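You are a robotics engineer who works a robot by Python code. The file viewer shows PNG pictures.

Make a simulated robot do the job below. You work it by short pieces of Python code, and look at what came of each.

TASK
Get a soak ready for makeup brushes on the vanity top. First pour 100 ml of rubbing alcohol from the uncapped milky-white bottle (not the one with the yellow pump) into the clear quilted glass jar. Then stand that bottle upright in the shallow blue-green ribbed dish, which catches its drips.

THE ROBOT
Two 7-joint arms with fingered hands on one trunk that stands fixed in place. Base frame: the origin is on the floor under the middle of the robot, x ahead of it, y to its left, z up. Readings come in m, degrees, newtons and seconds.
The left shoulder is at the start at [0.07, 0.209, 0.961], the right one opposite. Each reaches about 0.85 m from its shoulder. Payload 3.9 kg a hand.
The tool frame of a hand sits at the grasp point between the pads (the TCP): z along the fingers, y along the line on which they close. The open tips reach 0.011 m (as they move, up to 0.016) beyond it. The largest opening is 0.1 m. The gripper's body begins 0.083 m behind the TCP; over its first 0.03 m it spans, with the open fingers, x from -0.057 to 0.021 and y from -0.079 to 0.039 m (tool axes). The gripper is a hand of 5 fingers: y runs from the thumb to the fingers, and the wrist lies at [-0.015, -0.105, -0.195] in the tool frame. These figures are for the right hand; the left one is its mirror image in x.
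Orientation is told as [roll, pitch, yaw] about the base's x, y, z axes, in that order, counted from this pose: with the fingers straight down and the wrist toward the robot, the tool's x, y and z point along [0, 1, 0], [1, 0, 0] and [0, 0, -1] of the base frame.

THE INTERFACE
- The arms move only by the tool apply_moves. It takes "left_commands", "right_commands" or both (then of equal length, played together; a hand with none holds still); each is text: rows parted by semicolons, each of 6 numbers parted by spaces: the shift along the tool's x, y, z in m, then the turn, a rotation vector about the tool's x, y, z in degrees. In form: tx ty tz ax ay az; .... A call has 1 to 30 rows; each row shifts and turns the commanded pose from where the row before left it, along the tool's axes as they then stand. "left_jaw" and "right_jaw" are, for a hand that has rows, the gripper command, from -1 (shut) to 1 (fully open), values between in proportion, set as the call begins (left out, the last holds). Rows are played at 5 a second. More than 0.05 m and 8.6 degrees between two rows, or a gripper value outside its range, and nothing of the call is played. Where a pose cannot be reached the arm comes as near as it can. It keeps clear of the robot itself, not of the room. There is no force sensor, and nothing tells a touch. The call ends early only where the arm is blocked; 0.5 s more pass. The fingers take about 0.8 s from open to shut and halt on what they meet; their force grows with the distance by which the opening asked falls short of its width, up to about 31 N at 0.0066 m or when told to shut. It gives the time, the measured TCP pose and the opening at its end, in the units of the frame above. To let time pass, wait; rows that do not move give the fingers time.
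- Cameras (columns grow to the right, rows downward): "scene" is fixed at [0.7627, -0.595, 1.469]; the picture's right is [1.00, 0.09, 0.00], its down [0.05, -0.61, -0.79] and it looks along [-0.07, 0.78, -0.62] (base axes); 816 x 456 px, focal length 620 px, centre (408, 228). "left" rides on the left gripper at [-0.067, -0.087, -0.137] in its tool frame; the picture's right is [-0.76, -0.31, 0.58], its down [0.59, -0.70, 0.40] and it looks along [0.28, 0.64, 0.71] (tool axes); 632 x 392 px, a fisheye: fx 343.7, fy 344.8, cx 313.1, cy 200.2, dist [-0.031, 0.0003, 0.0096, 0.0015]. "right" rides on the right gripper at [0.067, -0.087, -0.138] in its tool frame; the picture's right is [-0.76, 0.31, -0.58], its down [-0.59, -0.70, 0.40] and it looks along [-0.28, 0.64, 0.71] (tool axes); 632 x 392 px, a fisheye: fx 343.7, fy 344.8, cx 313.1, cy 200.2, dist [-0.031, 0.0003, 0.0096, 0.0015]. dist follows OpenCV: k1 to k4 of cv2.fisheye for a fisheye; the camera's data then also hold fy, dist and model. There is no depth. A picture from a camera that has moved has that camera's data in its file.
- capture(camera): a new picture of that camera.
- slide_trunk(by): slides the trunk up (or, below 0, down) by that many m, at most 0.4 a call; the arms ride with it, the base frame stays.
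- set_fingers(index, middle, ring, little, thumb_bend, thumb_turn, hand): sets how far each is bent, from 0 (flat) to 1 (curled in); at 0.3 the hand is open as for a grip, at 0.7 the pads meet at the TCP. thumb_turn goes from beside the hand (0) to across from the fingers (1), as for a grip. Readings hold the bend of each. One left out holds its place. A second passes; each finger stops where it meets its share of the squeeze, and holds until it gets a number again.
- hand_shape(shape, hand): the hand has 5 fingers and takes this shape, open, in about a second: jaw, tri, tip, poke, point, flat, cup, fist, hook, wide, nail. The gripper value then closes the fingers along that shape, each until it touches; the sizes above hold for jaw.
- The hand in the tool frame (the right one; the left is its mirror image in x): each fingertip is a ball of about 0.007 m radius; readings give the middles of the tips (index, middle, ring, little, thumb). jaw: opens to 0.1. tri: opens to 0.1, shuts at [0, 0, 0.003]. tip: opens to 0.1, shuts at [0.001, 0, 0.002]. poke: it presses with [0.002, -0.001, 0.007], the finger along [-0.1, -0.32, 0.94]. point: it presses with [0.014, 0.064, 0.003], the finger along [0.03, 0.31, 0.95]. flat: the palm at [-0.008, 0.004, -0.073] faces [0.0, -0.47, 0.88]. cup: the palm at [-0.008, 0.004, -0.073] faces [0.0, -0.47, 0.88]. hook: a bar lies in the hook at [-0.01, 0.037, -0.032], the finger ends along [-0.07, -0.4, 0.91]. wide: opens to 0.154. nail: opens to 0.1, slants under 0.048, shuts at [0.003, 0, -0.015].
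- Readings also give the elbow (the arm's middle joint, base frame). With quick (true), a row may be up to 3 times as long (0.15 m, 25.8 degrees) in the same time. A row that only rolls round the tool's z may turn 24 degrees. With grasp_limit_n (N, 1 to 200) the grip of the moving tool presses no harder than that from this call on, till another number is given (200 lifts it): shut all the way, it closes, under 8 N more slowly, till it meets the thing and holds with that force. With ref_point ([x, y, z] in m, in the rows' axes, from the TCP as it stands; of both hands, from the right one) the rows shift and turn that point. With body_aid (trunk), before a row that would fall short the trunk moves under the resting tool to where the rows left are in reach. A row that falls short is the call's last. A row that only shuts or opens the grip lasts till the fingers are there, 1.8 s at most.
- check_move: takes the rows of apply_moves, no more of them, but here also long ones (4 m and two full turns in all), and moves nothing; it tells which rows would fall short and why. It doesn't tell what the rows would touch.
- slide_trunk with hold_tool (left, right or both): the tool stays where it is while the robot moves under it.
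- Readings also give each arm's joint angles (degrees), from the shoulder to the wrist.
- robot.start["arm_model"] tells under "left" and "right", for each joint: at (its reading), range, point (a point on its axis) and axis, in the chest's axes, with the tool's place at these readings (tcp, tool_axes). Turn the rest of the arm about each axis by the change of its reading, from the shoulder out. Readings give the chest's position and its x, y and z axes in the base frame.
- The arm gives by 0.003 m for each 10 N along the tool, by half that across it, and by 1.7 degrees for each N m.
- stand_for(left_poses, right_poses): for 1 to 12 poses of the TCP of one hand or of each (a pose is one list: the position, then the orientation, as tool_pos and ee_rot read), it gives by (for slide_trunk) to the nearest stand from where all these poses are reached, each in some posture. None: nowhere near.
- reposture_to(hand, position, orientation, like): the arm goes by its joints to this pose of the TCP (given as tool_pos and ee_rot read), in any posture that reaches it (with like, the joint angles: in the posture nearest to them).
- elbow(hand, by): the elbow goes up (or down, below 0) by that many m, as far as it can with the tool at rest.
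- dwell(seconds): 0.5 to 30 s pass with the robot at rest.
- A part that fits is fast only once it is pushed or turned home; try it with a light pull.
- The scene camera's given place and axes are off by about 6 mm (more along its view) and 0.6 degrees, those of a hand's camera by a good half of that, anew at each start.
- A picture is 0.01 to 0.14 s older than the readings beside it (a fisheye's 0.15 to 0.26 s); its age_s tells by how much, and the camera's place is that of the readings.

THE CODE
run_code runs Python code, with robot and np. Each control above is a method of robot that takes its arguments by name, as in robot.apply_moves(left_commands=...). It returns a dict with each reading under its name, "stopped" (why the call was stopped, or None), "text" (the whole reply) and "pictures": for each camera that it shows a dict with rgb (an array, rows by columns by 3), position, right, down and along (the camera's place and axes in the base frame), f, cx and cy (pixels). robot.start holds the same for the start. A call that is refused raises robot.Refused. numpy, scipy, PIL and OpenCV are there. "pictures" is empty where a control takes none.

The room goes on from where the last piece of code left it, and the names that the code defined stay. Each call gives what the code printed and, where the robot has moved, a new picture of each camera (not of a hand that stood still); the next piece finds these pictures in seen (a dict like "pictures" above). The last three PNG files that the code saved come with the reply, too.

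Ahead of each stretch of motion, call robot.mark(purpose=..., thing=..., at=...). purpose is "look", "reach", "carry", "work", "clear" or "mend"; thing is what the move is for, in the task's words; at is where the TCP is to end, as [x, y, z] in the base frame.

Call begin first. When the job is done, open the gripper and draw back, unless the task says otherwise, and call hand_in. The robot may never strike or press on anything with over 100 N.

Request:
begin()

```text
The code runs in /workdir/runs/start0.
time: 0.0
left_tool_pos: [0.448, 0.2216, 1.1159]
left_ee_rot: [0.0, -0.1, 2.1]
left_grip_width: 0.1
left_shape: jaw
left_bend: [0.3, 0.3, 0.3, 0.3, 0.3, 0.98]
left_fingertips: [[-0.0056, 0.0548, -0.0001], [0.0106, 0.0571, 0.0039], [0.0278, 0.0584, 0.0001], [0.0431, 0.0538, -0.021], [-0.0002, -0.058, 0.0033]]
left_joint angles: [169.6, 54.1, 56.0, 101.8, 78.2, 107.3, -172.5]
left_elbow: [0.1186, 0.4268, 1.1416]
right_tool_pos: [0.4871, -0.1405, 1.0898]
right_ee_rot: [0.0, 0.0, 2.0]
right_grip_width: 0.0999
right_shape: jaw
right_bend: [0.3, 0.3, 0.3, 0.3, 0.3, 0.98]
right_fingertips: [[0.0059, 0.0552, 0.0], [-0.0103, 0.0573, 0.0046], [-0.0276, 0.0566, -0.0004], [-0.0426, 0.0532, -0.0208], [0.0002, -0.0579, 0.0032]]
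right_joint angles: [159.1, 43.7, 61.3, 99.0, 83.1, 96.9, -163.3]
right_elbow: [0.1656, -0.3901, 1.1668]
trunk travel left (down, up): [-0.603, 0.237]
chest position: [0.0003, 0.0004, 0.9608]
chest axes: [[1.0, 0.0, 0.0], [0.0, 1.0, 0.0], [0.0, 0.0, 1.0]]
at 0 s; pictures: scene, right, left
```

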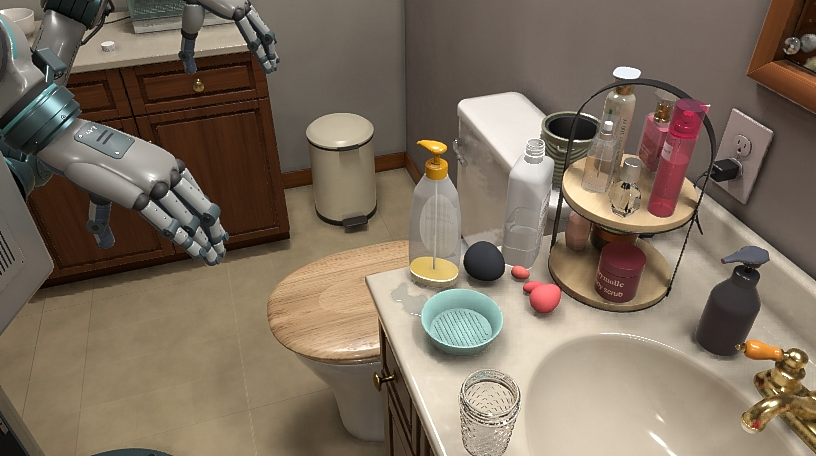

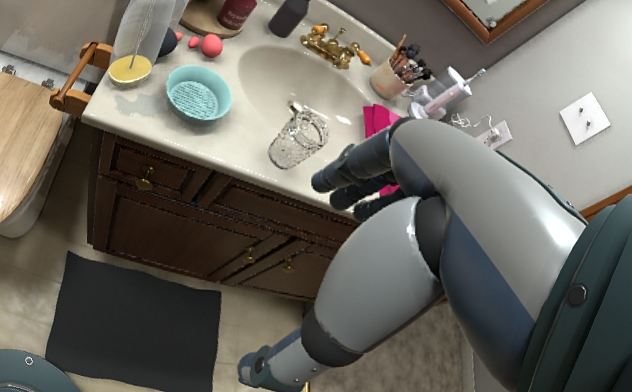

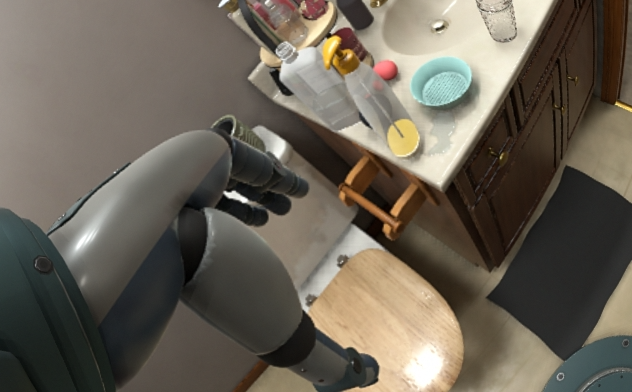

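```python
import json, cv2
from PIL import Image
S=robot.start
print(S.keys())
for k,v in S['pictures'].items():
    print(k,{a:(b if a!='rgb' else b.shape) for a,b in v.items()})
print(json.dumps(S['arm_model'],default=str))
print(S.get('text'))
def crop(rgb,x0,y0,x1,y1,s,name,grid=True,step=20):
    im=cv2.resize(rgb[y0:y1,x0:x1],None,fx=s,fy=s,interpolation=cv2.INTER_CUBIC)
    im=np.ascontiguousarray(im)
    if grid:
        for x in range((x0//step+1)*step,x1,step):
            X=int((x-x0+0.5)*s)
            cv2.line(im,(X,0),(X,8),(255,255,0),1); cv2.putText(im,str(x),(X-12,20),cv2.FONT_HERSHEY_SIMPLEX,0.4,(255,255,0),1)
        for y in range((y0//step+1)*step,y1,step):
            Y=int((y-y0+0.5)*s)
            cv2.line(im,(0,Y),(8,Y),(255,255,0),1); cv2.putText(im,str(y),(10,Y+4),cv2.FONT_HERSHEY_SIMPLEX,0.4,(255,255,0),1)
    Image.fromarray(im).save(name)
P0=S['pictures']
crop(P0['scene']['rgb'],380,110,620,340,5,'a.png')
crop(P0['left']['rgb'],230,0,540,200,4,'b.png')
crop(P0['right']['rgb'],70,0,380,200,4,'c.png')
```

```text
dict_keys(['stopped', 'text', 'time', 'left_tool_pos', 'left_ee_rot', 'left_grip_width', 'left_shape', 'left_bend', 'left_fingertips', 'left_joint angles', 'left_elbow', 'right_tool_pos', 'right_ee_rot', 'right_grip_width', 'right_shape', 'right_bend', 'right_fingertips', 'right_joint angles', 'right_elbow', 'trunk travel left (down, up)', 'chest position', 'chest axes', 'pictures', 'arm_model'])
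scene {'position': array([ 0.7627, -0.595 ,  1.469 ]), 'right': array([0.9962, 0.0876, 0.    ]), 'down': array([ 0.054 , -0.6143, -0.7872]), 'along': array([-0.0689,  0.7842, -0.6166]), 'f': 620.0, 'cx': 408.0, 'cy': 228.0, 'age_s': 0.116, 'rgb': (456, 816, 3)}
right {'position': array([ 0.3982, -0.0773,  1.2271]), 'right': array([ 0.3325, -0.7465,  0.5763]), 'down': array([-0.6822, -0.6123, -0.3995]), 'along': array([ 0.6512, -0.2603, -0.7129]), 'f': 343.7, 'cx': 313.1, 'cy': 200.2, 'fy': 344.8, 'dist': array([-0.031 ,  0.0003,  0.0096,  0.0015]), 'model': 'fisheye', 'age_s': 0.198, 'rgb': (392, 632, 3)}
left {'position': array([0.3636, 0.1501, 1.2515]), 'right': array([-0.2771, -0.7688, -0.5762]), 'down': array([-0.7243,  0.5613, -0.4005]), 'along': array([ 0.6314,  0.3064, -0.7124]), 'f': 343.7, 'cx': 313.1, 'cy': 200.2, 'fy': 344.8, 'dist': array([-0.031 ,  0.0003,  0.0096,  0.0015]), 'model': 'fisheye', 'age_s': 0.235, 'rgb': (392, 632, 3)}
{"left": {"at": [169.6, 54.12, 56.05, 101.84, 78.19, 107.35, -172.46], "range": [[-66.0, 170.0], [-23.0, 147.0], [-147.0, 147.0], [2.0, 144.0], [-164.0, 164.0], [-164.0, 164.0], [-172.0, 172.0]], "point": [[0.07, 0.1395, 0.0], [0.07, 0.2087, 0.0], [0.0791, 0.2788, 0.0498], [0.1204, 0.4278, 0.1827], [0.196, 0.3791, 0.2492], [0.3414, 0.232, 0.3477], [0.3745, 0.2332, 0.3039]], "axis": [[0.0, -1.0, 0.0], [-0.9836, 0.0, 0.1806], [-0.1058, -0.8102, -0.5765], [0.7341, 0.3274, -0.5949], [-0.6347, 0.6421, -0.4299], [-0.2431, 0.8507, 0.466], [-0.6033, -0.0211, 0.7973]], "slides": [false, false, false, false, false, false, false], "tcp": [0.4475, 0.2207, 0.153], "tool_axes": [[-0.0371, 0.9993, -0.0016], [0.9993, 0.0371, 0.0023], [0.0024, -0.0015, -1.0]]}, "right": {"at": [159.09, 43.65, 61.27, 98.95, 83.1, 96.94, -163.26], "range": [[-66.0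, 170.0], [-23.0, 147.0], [-147.0, 147.0], [2.0, 144.0], [-164.0, 164.0], [-164.0, 164.0], [-172.0, 172.0]], "point": [[0.07, -0.1395, 0.0], [0.07, -0.2087, 0.0], [0.0923, -0.2684, 0.0584], [0.1641, -0.3888, 0.2064], [0.2413, -0.327, 0.2587], [0.3825, -0.1588, 0.3237], [0.4156, -0.1577, 0.2798]], "axis": [[0.0, -1.0, 0.0], [0.9342, 0.0, -0.3568], [0.2582, -0.6903, 0.6759], [-0.7007, 0.3478, 0.6229], [0.6168, 0.7342, 0.2839], [0.0732, 0.8323, -0.5495], [0.6015, 0.0208, -0.7986]], "slides": [false, false, false, false, false, false, false], "tcp": [0.4872, -0.1402, 0.1288], "tool_axes": [[-0.0344, 0.9994, 0.0001], [0.9994, 0.0344, 0.0], [0.0, 0.0001, -1.0]]}}
time: 0.0
left_tool_pos: [0.448, 0.2216, 1.1159]
left_ee_rot: [0.0, -0.1, 2.1]
left_grip_width: 0.1
left_shape: jaw
left_bend: [0.3, 0.3, 0.3, 0.3, 0.3, 0.98]
left_fingertips: [[-0.0056, 0.0548, -0.0001], [0.0106, 0.0571, 0.0039], [0.0278, 0.0584, 0.0001], [0.0431, 0.0538, -0.021], [-0.0002, -0.058, 0.0033]]
left_joint angles: [169.6, 54.1, 56.0, 101.8, 78.2, 107.3, -172.5]
left_elbow: [0.1186, 0.4268, 1.1416]
right_tool_pos: [0.4871, -0.1405, 1.0898]
right_ee_rot: [0.0, 0.0, 2.0]
right_grip_width: 0.0999
right_shape: jaw
right_bend: [0.3, 0.3, 0.3, 0.3, 0.3, 0.98]
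right_fingertips: [[0.0059, 0.0552, 0.0], [-0.0103, 0.0573, 0.0046], [-0.0276, 0.0566, -0.0004], [-0.0426, 0.0532, -0.0208], [0.0002, -0.0579, 0.0032]]
right_joint angles: [159.1, 43.7, 61.3, 99.0, 83.1, 96.9, -163.3]
right_elbow: [0.1656, -0.3901, 1.1668]
trunk travel left (down, up): [-0.603, 0.237]
chest position: [0.0003, 0.0004, 0.9608]
chest axes: [[1.0, 0.0, 0.0], [0.0, 1.0, 0.0], [0.0, 0.0, 1.0]]
at 0 s; pictures: a.png, b.png, c.png
```

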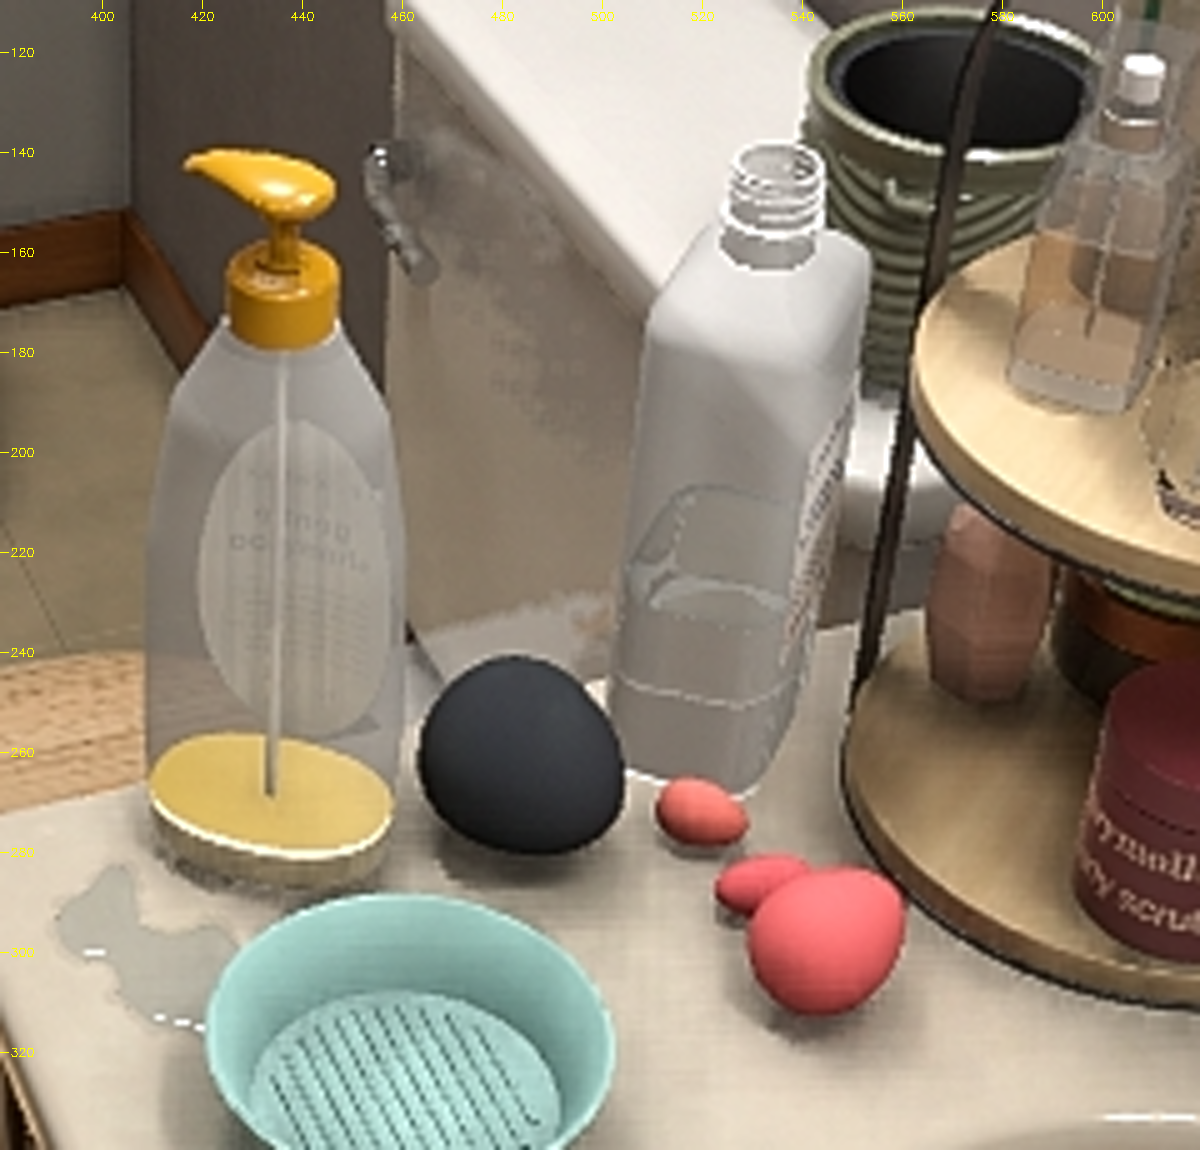

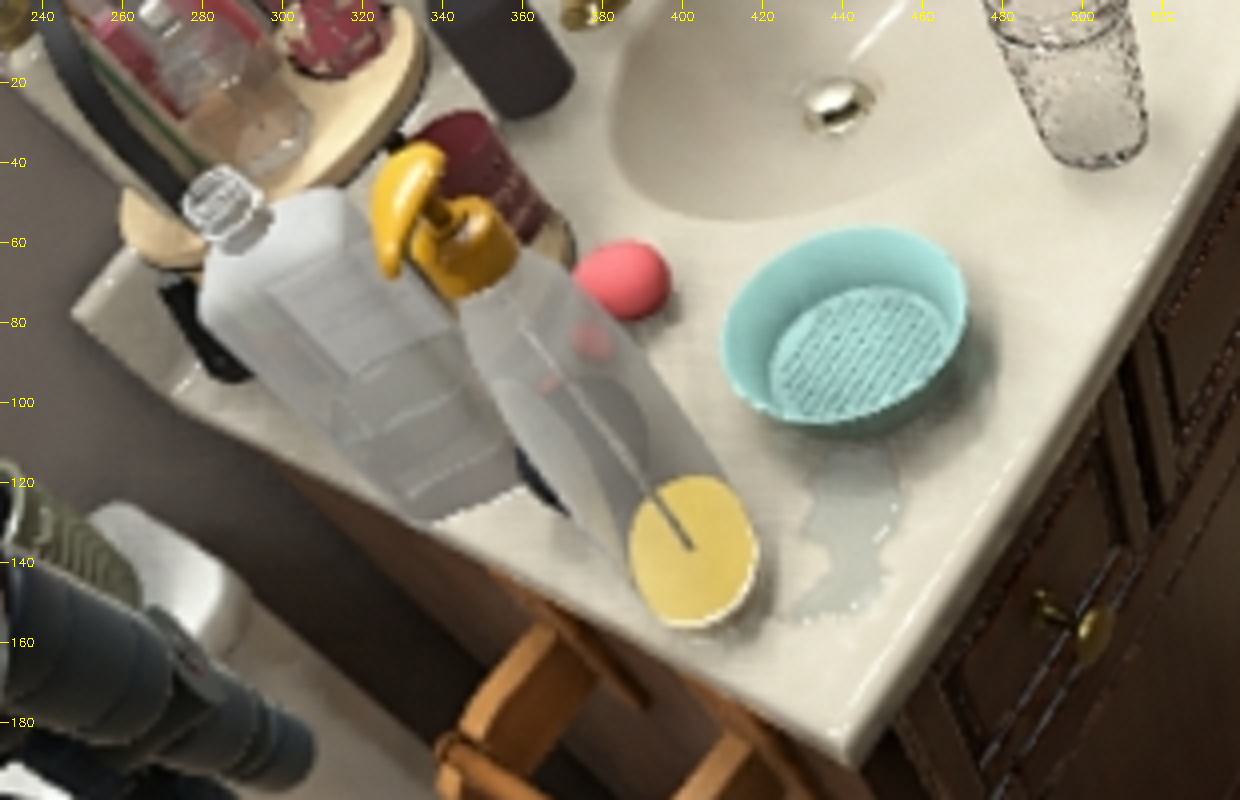

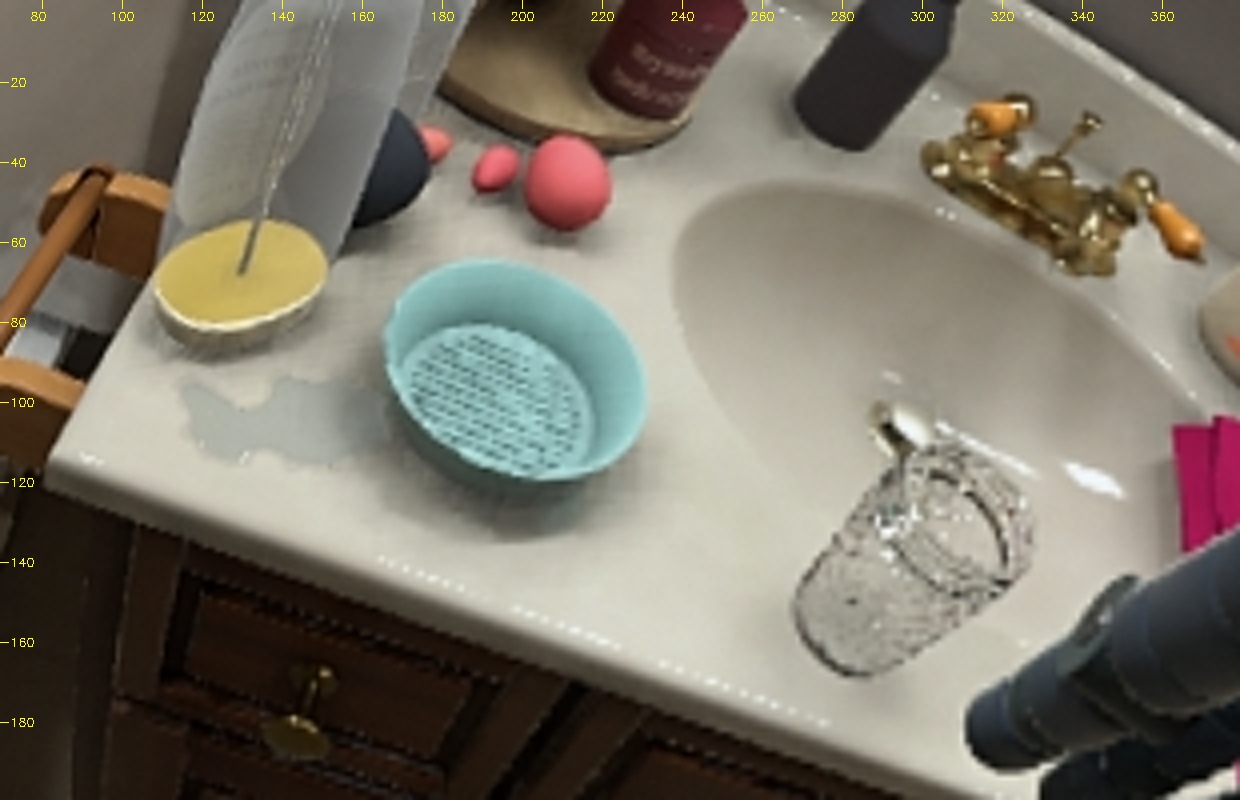

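```python
def avgcap(cam,n=6):
    ims=[];p=None
    for i in range(n):
        r=robot.capture(camera=cam)
        p=r['pictures'][cam]; ims.append(p['rgb'].astype(np.float32))
    q=dict(p); q['rgb']=np.clip(np.mean(ims,0)+0.5,0,255).astype(np.uint8); q['f32']=np.mean(ims,0); q['sd']=np.std(ims,0).mean()
    return q
A0={c:avgcap(c) for c in ['scene','left','right']}
print({c:A0[c]['sd'] for c in A0})
def camR(p): return np.array([p['right'],p['down'],p['along']]).T
def ray(p,u,v):
    if p.get('model')=='fisheye':
        x=(u-p['cx'])/p['f']; y=(v-p['cy'])/p['fy']; td=np.hypot(x,y); k=p['dist']; t=td
        for i in range(20):
            g=t*(1+k[0]*t**2+k[1]*t**4+k[2]*t**6+k[3]*t**8)-td
            dg=1+3*k[0]*t**2+5*k[1]*t**4+7*k[2]*t**6+9*k[3]*t**8
            t-=g/dg
        d=np.array([np.sin(t)*x/max(td,1e-9),np.sin(t)*y/max(td,1e-9),np.cos(t)])
    else:
        d=np.array([(u-p['cx'])/p['f'],(v-p['cy'])/p['f'],1.]); d/=np.linalg.norm(d)
    d=camR(p)@d
    return np.array(p['position']),d/np.linalg.norm(d)
def proj(p,X):
    X=np.atleast_2d(X); c=(X-np.array(p['position']))@camR(p)
    if p.get('model')=='fisheye':
        r=np.hypot(c[:,0],c[:,1]); t=np.arctan2(r,c[:,2]); k=p['dist']
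        td=t*(1+k[0]*t**2+k[1]*t**4+k[2]*t**6+k[3]*t**8)
        return np.c_[p['cx']+p['f']*td*c[:,0]/np.maximum(r,1e-9),p['cy']+p['fy']*td*c[:,1]/np.maximum(r,1e-9)]
    return np.c_[p['cx']+p['f']*c[:,0]/c[:,2],p['cy']+p['f']*c[:,1]/c[:,2]]
def tri(obs):
    A=np.zeros((3,3));b=np.zeros(3)
    for p,u,v in obs:
        o,d=ray(p,u,v); M=np.eye(3)-np.outer(d,d); A+=M;b+=M@o
    X=np.linalg.solve(A,b)
    return X,[np.round(proj(p,X)[0]-[u,v],1) for p,u,v in obs]
def onz(p,u,v,z):
    o,d=ray(p,u,v); return o+d*(z-o[2])/d[2]
s,l,r_=A0['scene'],A0['left'],A0['right']
def px(x0,y0,sc,X,Y): return (x0+X/sc-0.5,y0+Y/sc-0.5)
a=lambda X,Y:(s,)+px(380,110,5,X,Y); b=lambda X,Y:(l,)+px(230,0,4,X,Y); c=lambda X,Y:(r_,)+px(70,0,4,X,Y)
print('mouth',tri([a(777,165),b(218,197)]))
print('pink',tri([a(826,938),b(622,281),c(567,182)]))
print('tube end',tri([a(271,795),b(692,549),c(242,273)]))
print('pump tip',tri([a(187,165),b(392,274)]))
print('corner',tri([(s,366,277),b(848,755),c(48,468)]))
print('dish',tri([(s,461.5,318.5),b(845,324),c(516,370)]))
print('jar',tri([(s,490,391),c(960,505)]))
crop(s['rgb'],400,270,560,456,6,'a.png')
crop(s['rgb'],470,120,600,300,7,'b.png')
crop(s['rgb'],520,50,816,330,4,'c.png')
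```

```text
{'scene': np.float32(0.6640565), 'left': np.float32(3.8975754), 'right': np.float32(3.8517756)}
mouth (array([0.87806388, 0.20681833, 1.00981837]), [array([ 0.1, -0.1]), array([0.1, 0. ])])
pink (array([0.9098754 , 0.09066817, 0.81885104]), [array([ 1.3, -3.3]), array([0.5, 1.1]), array([1. , 1.8])])
tube end (array([0.74164573, 0.14515444, 0.81578138]), [array([ 1.9, -3.7]), array([1.3, 1.6]), array([1.3, 2.3])])
pump tip (array([0.71033127, 0.1653274 , 1.02900056]), [array([ 1.4, -2.4]), array([3. , 1.2])])
corner (array([0.63274513, 0.14141579, 0.79071087]), [array([ 1.9, -3. ]), array([1.4, 1.9]), array([1.6, 1.8])])
dish (array([0.78706127, 0.03011362, 0.8247373 ]), [array([ 1.8, -3.4]), array([0.7, 1.3]), array([1.2, 2.2])])
jar (array([ 0.81975345, -0.14304636,  0.88880505]), [array([ 2.4, -3.5]), array([-0.,  3.])])
at 0 s; pictures: a.png, b.png, c.png
```

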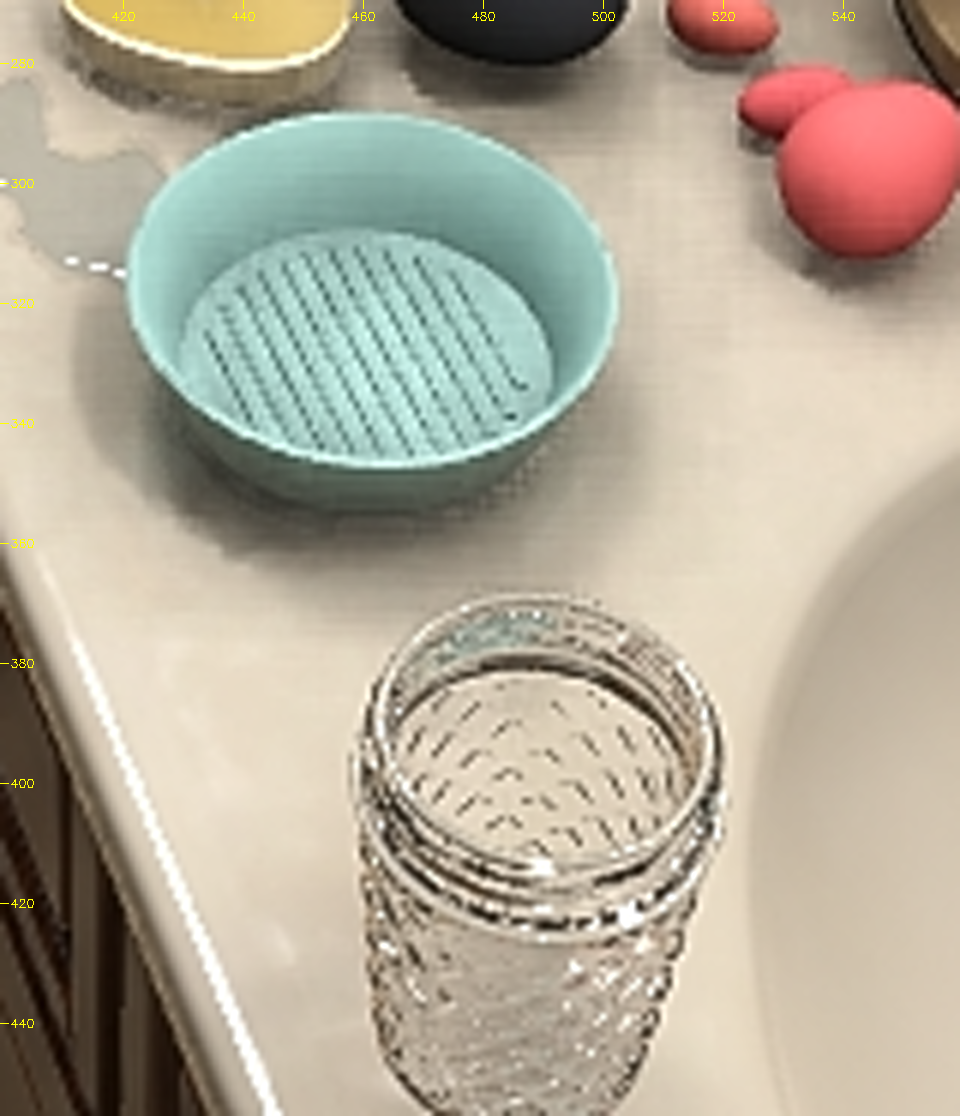

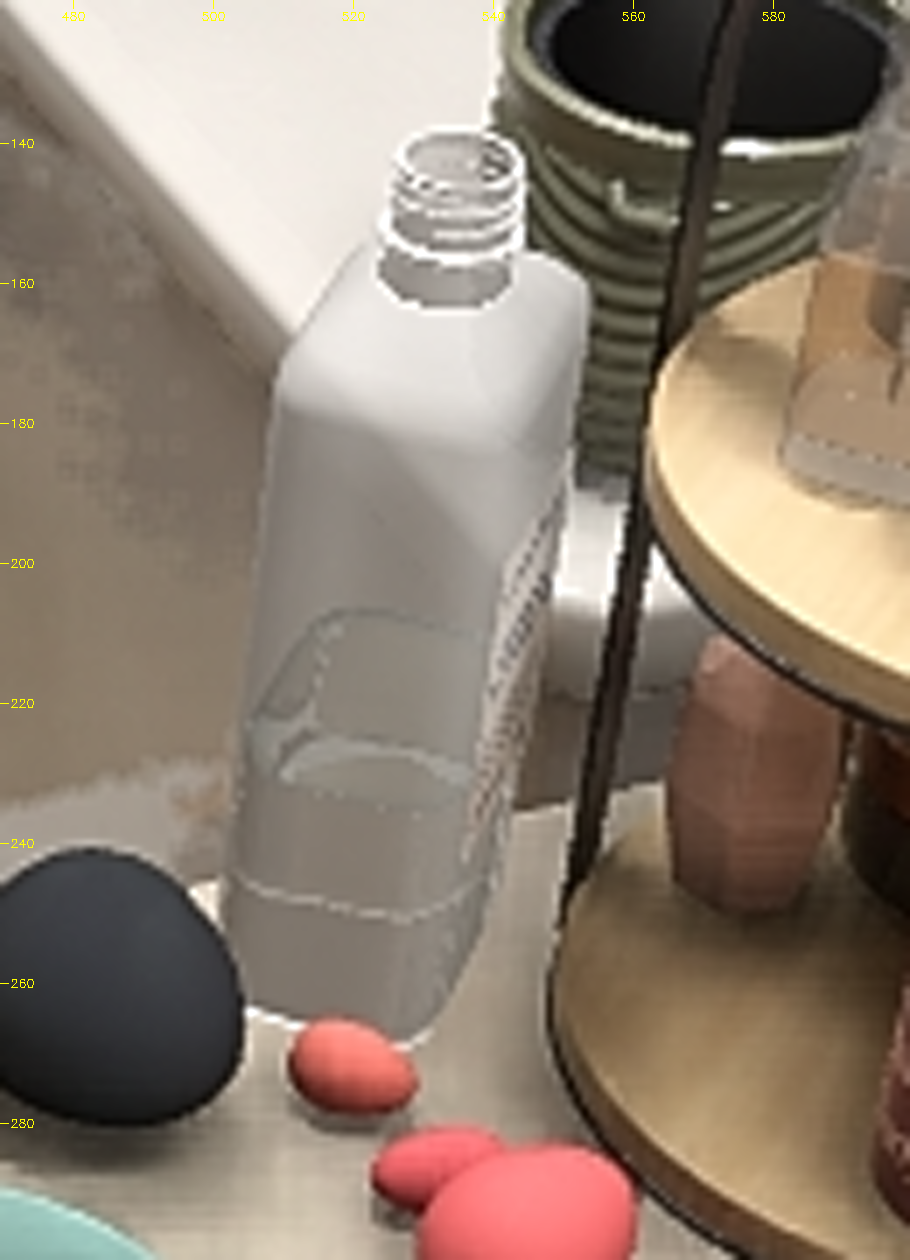

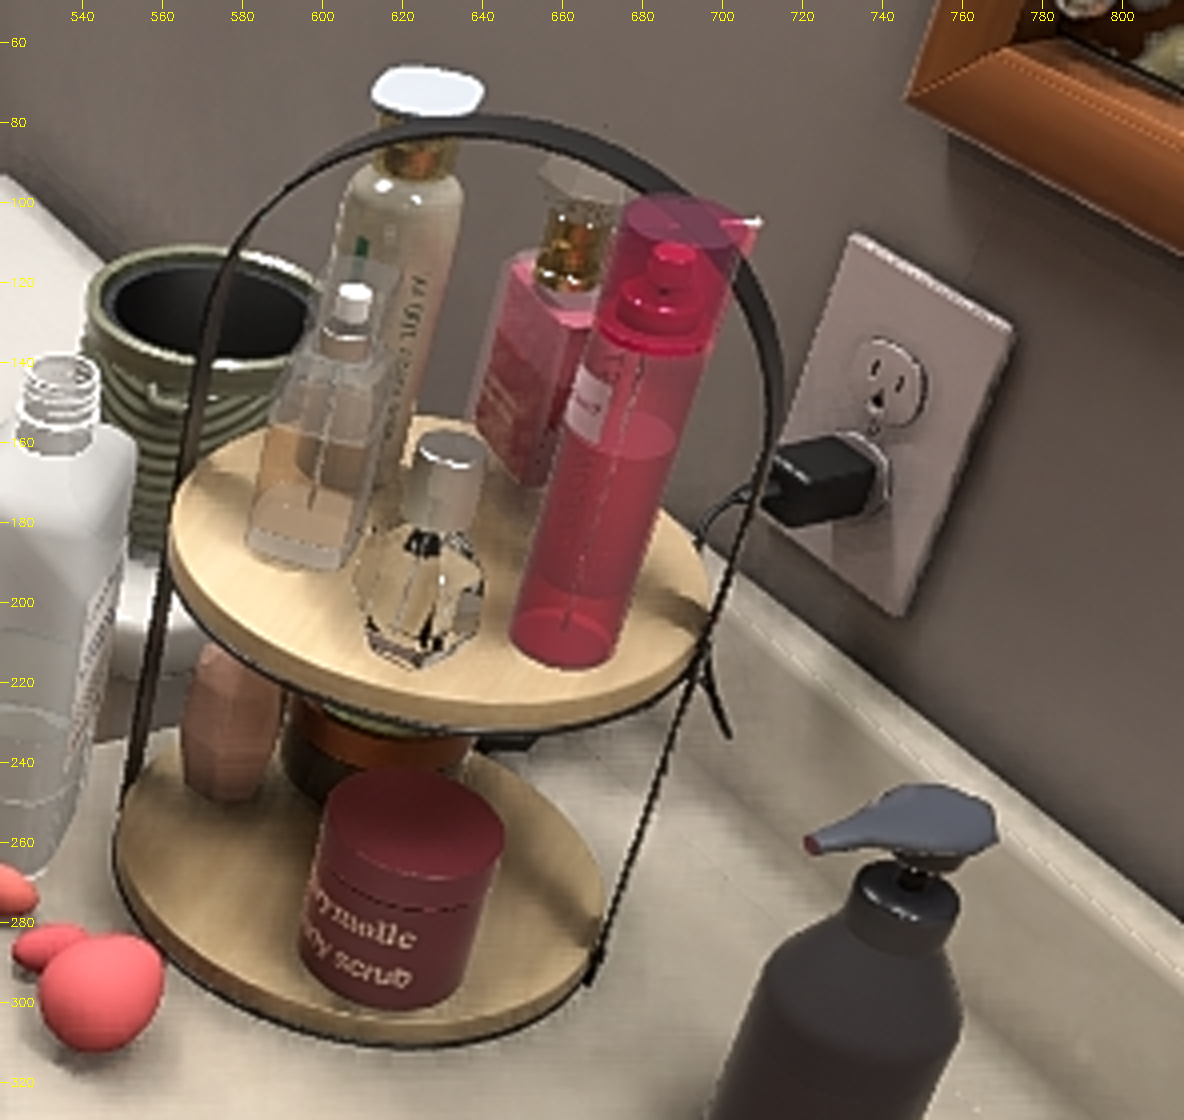

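```python
from scipy.spatial.transform import Rotation as Rot
from scipy.optimize import least_squares
R0=np.array([[0,1,0],[1,0,0],[0,0,-1.]]).T
def rpy2R(e): return Rot.from_euler('xyz',e,degrees=True).as_matrix()@R0
def R2rpy(R): return Rot.from_matrix(R@R0.T).as_euler('xyz',degrees=True)
def pose(rd,h): return np.array(rd[h+'_tool_pos']),rpy2R(rd[h+'_ee_rot'])
def tips(rd,h):
    p,R=pose(rd,h); return p+np.array(rd[h+'_fingertips'])@R.T
def over(p,x0,y0,x1,y1,sc,name,curves=(),pts=(),img=None,step=20):
    rgb=p['rgb'] if img is None else img
    im=np.ascontiguousarray(cv2.resize(rgb[y0:y1,x0:x1],None,fx=sc,fy=sc,interpolation=cv2.INTER_CUBIC))
    T=lambda uv:(uv-[x0,y0]+0.5)*sc-0.5
    for cvs in curves:
        col=(0,255,0)
        if isinstance(cvs,tuple): cvs,col=cvs
        uv=T(proj(p,cvs)); cv2.polylines(im,[np.round(uv*16).astype(np.int32)],False,col,1,cv2.LINE_AA,4)
    for X in pts:
        uv=T(proj(p,X))[0]; cv2.drawMarker(im,(int(round(uv[0])),int(round(uv[1]))),(255,0,0),cv2.MARKER_CROSS,10,1)
    for x in range((x0//step+1)*step,x1,step):
        X=int((x-x0+0.5)*sc); cv2.line(im,(X,0),(X,8),(255,255,0),1); cv2.putText(im,str(x),(X-12,20),cv2.FONT_HERSHEY_SIMPLEX,0.4,(255,255,0),1)
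    for y in range((y0//step+1)*step,y1,step):
        Y=int((y-y0+0.5)*sc); cv2.line(im,(0,Y),(8,Y),(255,255,0),1); cv2.putText(im,str(y),(10,Y+4),cv2.FONT_HERSHEY_SIMPLEX,0.4,(255,255,0),1)
    if name: Image.fromarray(im).save(name)
    return im
def ball(p,X,r):
    d=X-np.array(p['position']); d/=np.linalg.norm(d); u=np.cross(d,[0,0,1.]); u/=np.linalg.norm(u); v=np.cross(d,u)
    t=np.linspace(0,2*np.pi,40)[:,None]; return X+r*(np.cos(t)*u+np.sin(t)*v)
over(s,70,180,240,280,7,'a.png',curves=[ball(s,X,0.007) for X in tips(S,'right')])
over(s,160,0,300,90,8,'b.png',curves=[ball(s,X,0.007) for X in tips(S,'left')])
i1=over(l,200,130,420,392,3,None,curves=[ball(l,X,0.007) for X in tips(S,'left')])
i2=over(r_,210,130,430,392,3,None,curves=[ball(r_,X,0.007) for X in tips(S,'right')])
Image.fromarray(np.hstack([i1,i2])).save('c.png')
```

```text
at 0 s; pictures: a.png, b.png, c.png
```

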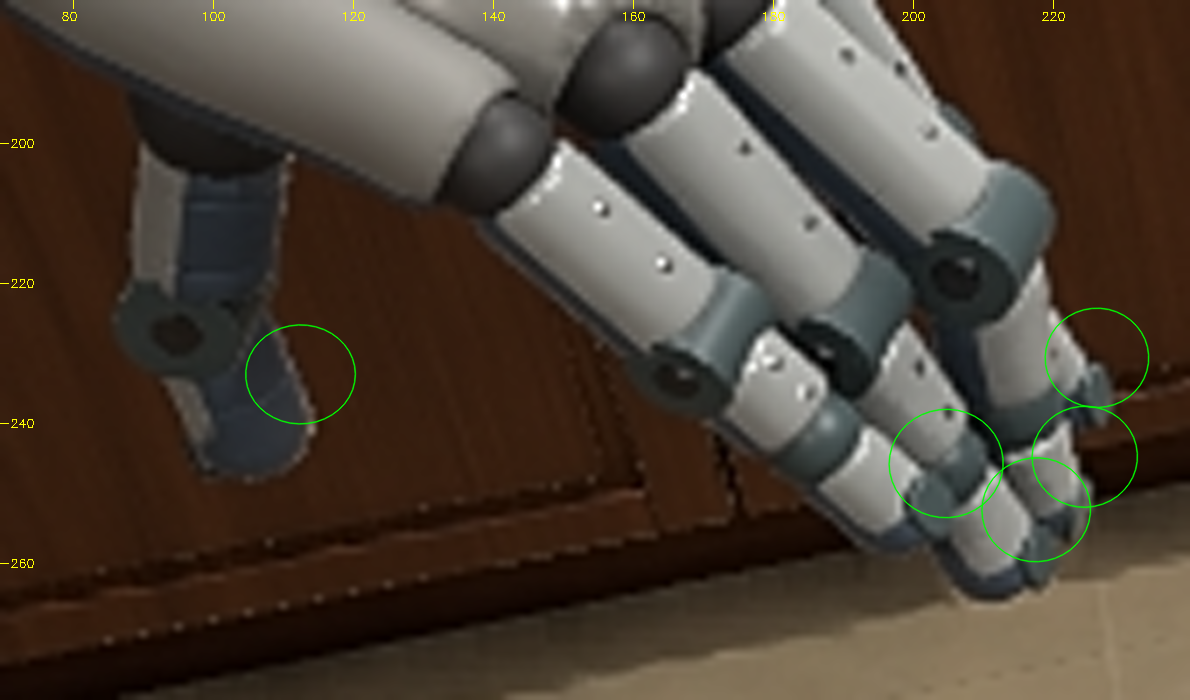

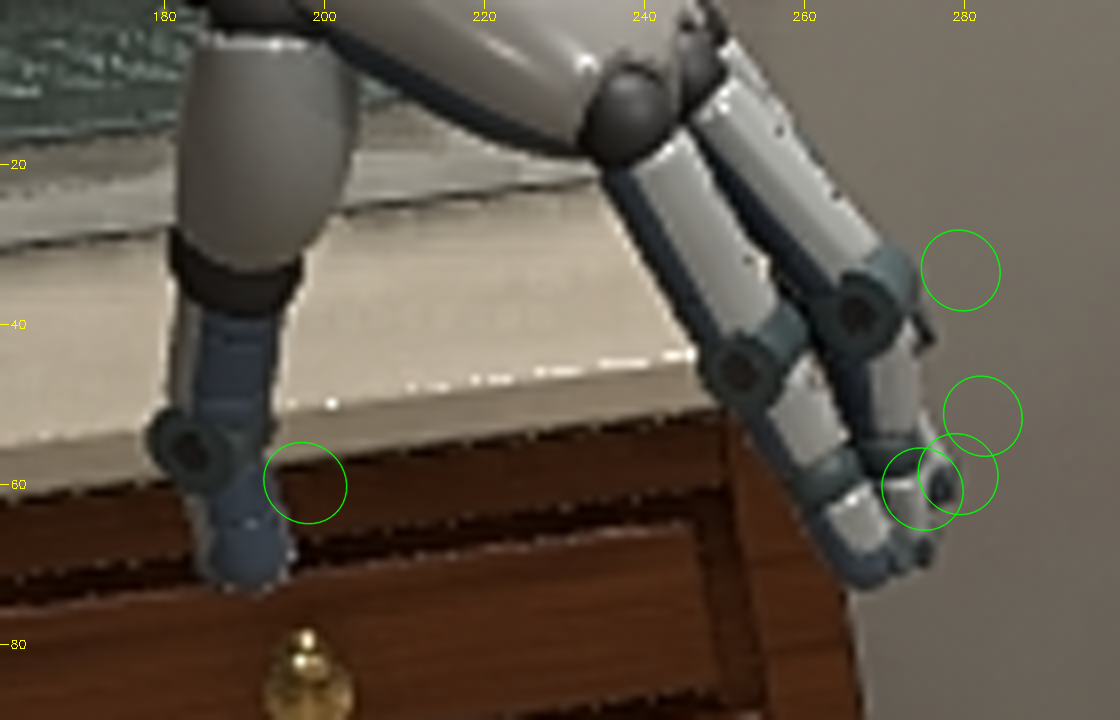

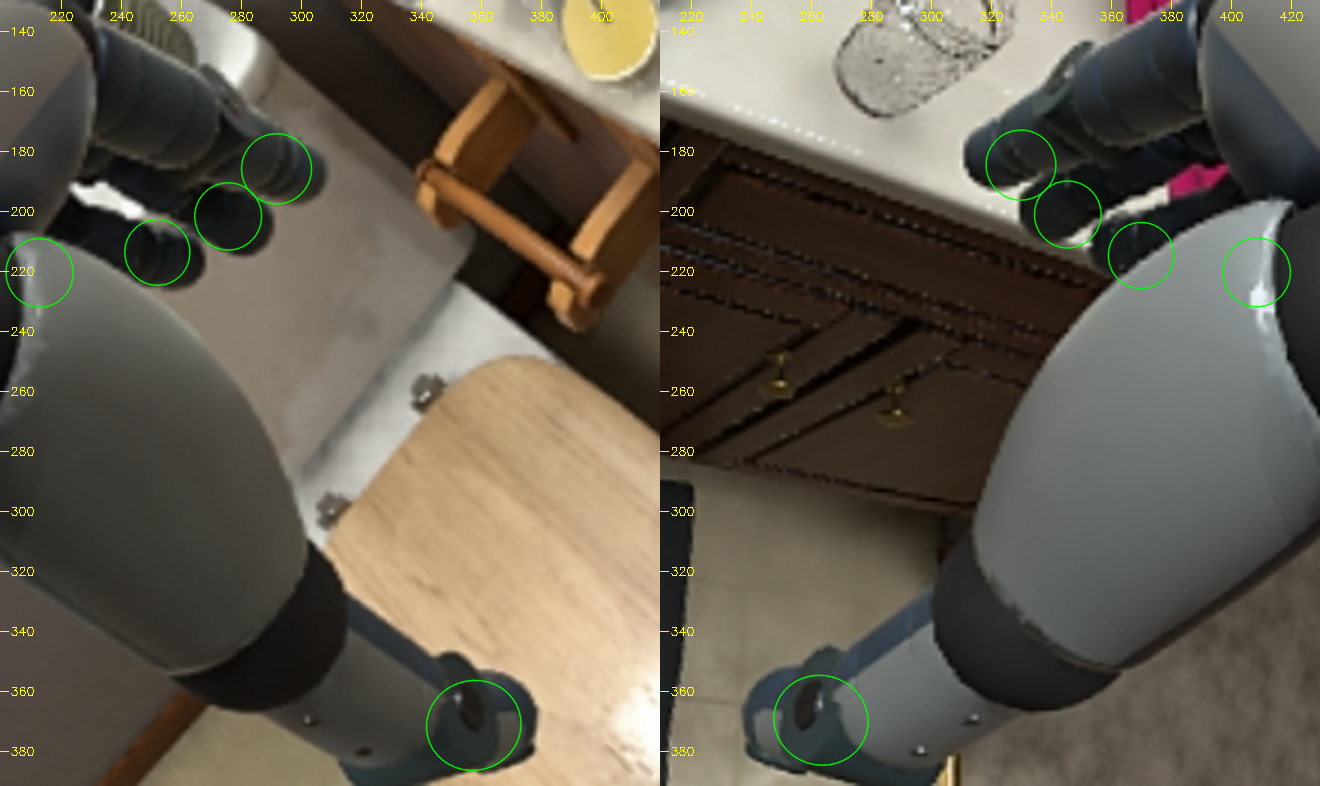

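```python
def corr(p,d):
    q=dict(p); R=camR(p); Rn=R@Rot.from_rotvec(d[3:]).as_matrix()
    q['position']=np.array(p['position'])+R@d[:3]; q['right'],q['down'],q['along']=Rn.T; return q
def U(o): return o[1:]
feat={
 'mouth':{'s':U(a(777,165)),'l':U(b(218,197))},
 'pink':{'s':U(a(826,938)),'l':U(b(622,281)),'r':U(c(567,182))},
 'tube':{'s':U(a(271,795)),'l':U(b(692,549)),'r':U(c(242,273))},
 'ptip':{'s':U(a(187,165)),'l':U(b(392,274))},
 'corner':{'s':(366,277),'l':U(b(848,755)),'r':U(c(48,468))},
 'dish':{'s':(461.6,317.6),'l':U(b(845,324)),'r':U(c(516,370))},
 'pink2':{'s':U(a(765,886)),'r':U(c(496,168))},
 'knob':{'s':(377.5,381),'l':U(b(1095,636)),'r':U(c(297,738))},
 'orange':{'s':(762,350),'r':U(c(993,118))},
}
pr,Rr=pose(S,'right'); pl,Rl=pose(S,'left')
tr,tl=tips(S,'right'),tips(S,'left')
dn=np.array([0,0,-0.003])
known=[(tr[4]+dn,px(70,180,7,256,425)),(tr[2]+dn,px(70,180,7,990,555)),(tr[3]+dn,px(70,180,7,888,507)),
       (tl[4]+dn,px(160,0,8,248,548)),(tl[0]+dn,px(160,0,8,862,553))]
base={'s':s,'l':l,'r':r_}
names=list(feat)
X0=np.array([tri([(base[k],)+tuple(v) for k,v in feat[n].items()])[0] for n in names])
def res(x):
    D={'s':x[:6],'l':x[6:12],'r':x[12:18]}; C={k:corr(base[k],D[k]) for k in D}; X=x[18:].reshape(-1,3); out=[]
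    for n,Xi in zip(names,X):
        for k,v in feat[n].items(): out+=list((proj(C[k],Xi)[0]-v)/0.7)
    for Xi,v in known: out+=list((proj(C['s'],Xi)[0]-v)/1.5)
    out+=list(x[:3]/[0.004,0.004,0.008])+list(x[3:6]/np.radians(0.45))
    for o in (6,12): out+=list(x[o:o+3]/0.0025)+list(x[o+3:o+6]/np.radians(0.27))
    return np.array(out)
sol=least_squares(res,np.r_[np.zeros(18),X0.ravel()],x_scale=0.01)
x=sol.x; DC={'s':x[:6],'l':x[6:12],'r':x[12:18]}
for k in DC: print(k,np.round(DC[k][:3]*1000,1),np.round(np.degrees(DC[k][3:]),2))
for n,Xi in zip(names,x[18:].reshape(-1,3)): print(n,np.round(Xi,4))
print(np.round(sol.fun,1))
sc_,lc,rc=corr(s,DC['s']),corr(l,DC['l']),corr(r_,DC['r'])
crop(l['rgb'],265,30,385,140,9,'a.png',step=10)
crop(r_['rgb'],255,100,345,180,11,'b.png',step=10)
crop(l['rgb'],460,0,530,55,14,'c.png',step=10)
```

```text
s [ 4.2  1.3 -1.1] [0.39 0.32 0.43]
l [-1.3  1.3 -2.2] [-0.01 -0.2  -0.07]
r [ 1.3 -0.8  1.6] [-0.15  0.19  0.14]
mouth [0.8883 0.2117 1.0099]
pink [0.9176 0.0919 0.8169]
tube [0.7483 0.1477 0.8138]
ptip [0.7184 0.1696 1.0291]
corner [0.6379 0.1441 0.7894]
dish [0.7927 0.0314 0.8244]
pink2 [0.9028 0.1231 0.808 ]
knob [0.6695 0.0133 0.6936]
orange [ 1.1719 -0.0346  0.8638]
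[-0.6  1.6 -1.8 -0.8  0.4 -0.6  0.7  0.3  0.   0.2  0.5 -0.7  0.6  0.3
  0.1  0.2  0.3 -0.5  0.5  0.2 -0.5  0.6  0.1  0.3  0.2 -0.8 -0.1  0.2
 -0.1  0.   0.1 -0.2  0.2 -0.6  0.   0.8 -0.1  0.1 -0.3 -0.2 -0.2  0.1
 -0.   0.1  0.  -0.2 -0.4  0.2 -0.3  0.2  0.7  0.4  0.2 -0.7  0.3 -0.9
  1.   0.3 -0.1  0.9  0.7  0.9 -0.5  0.5 -0.9 -0.  -0.7 -0.3  0.5 -0.3
  0.6 -0.5  0.7  0.5]
at 0 s; pictures: a.png, b.png, c.png
```

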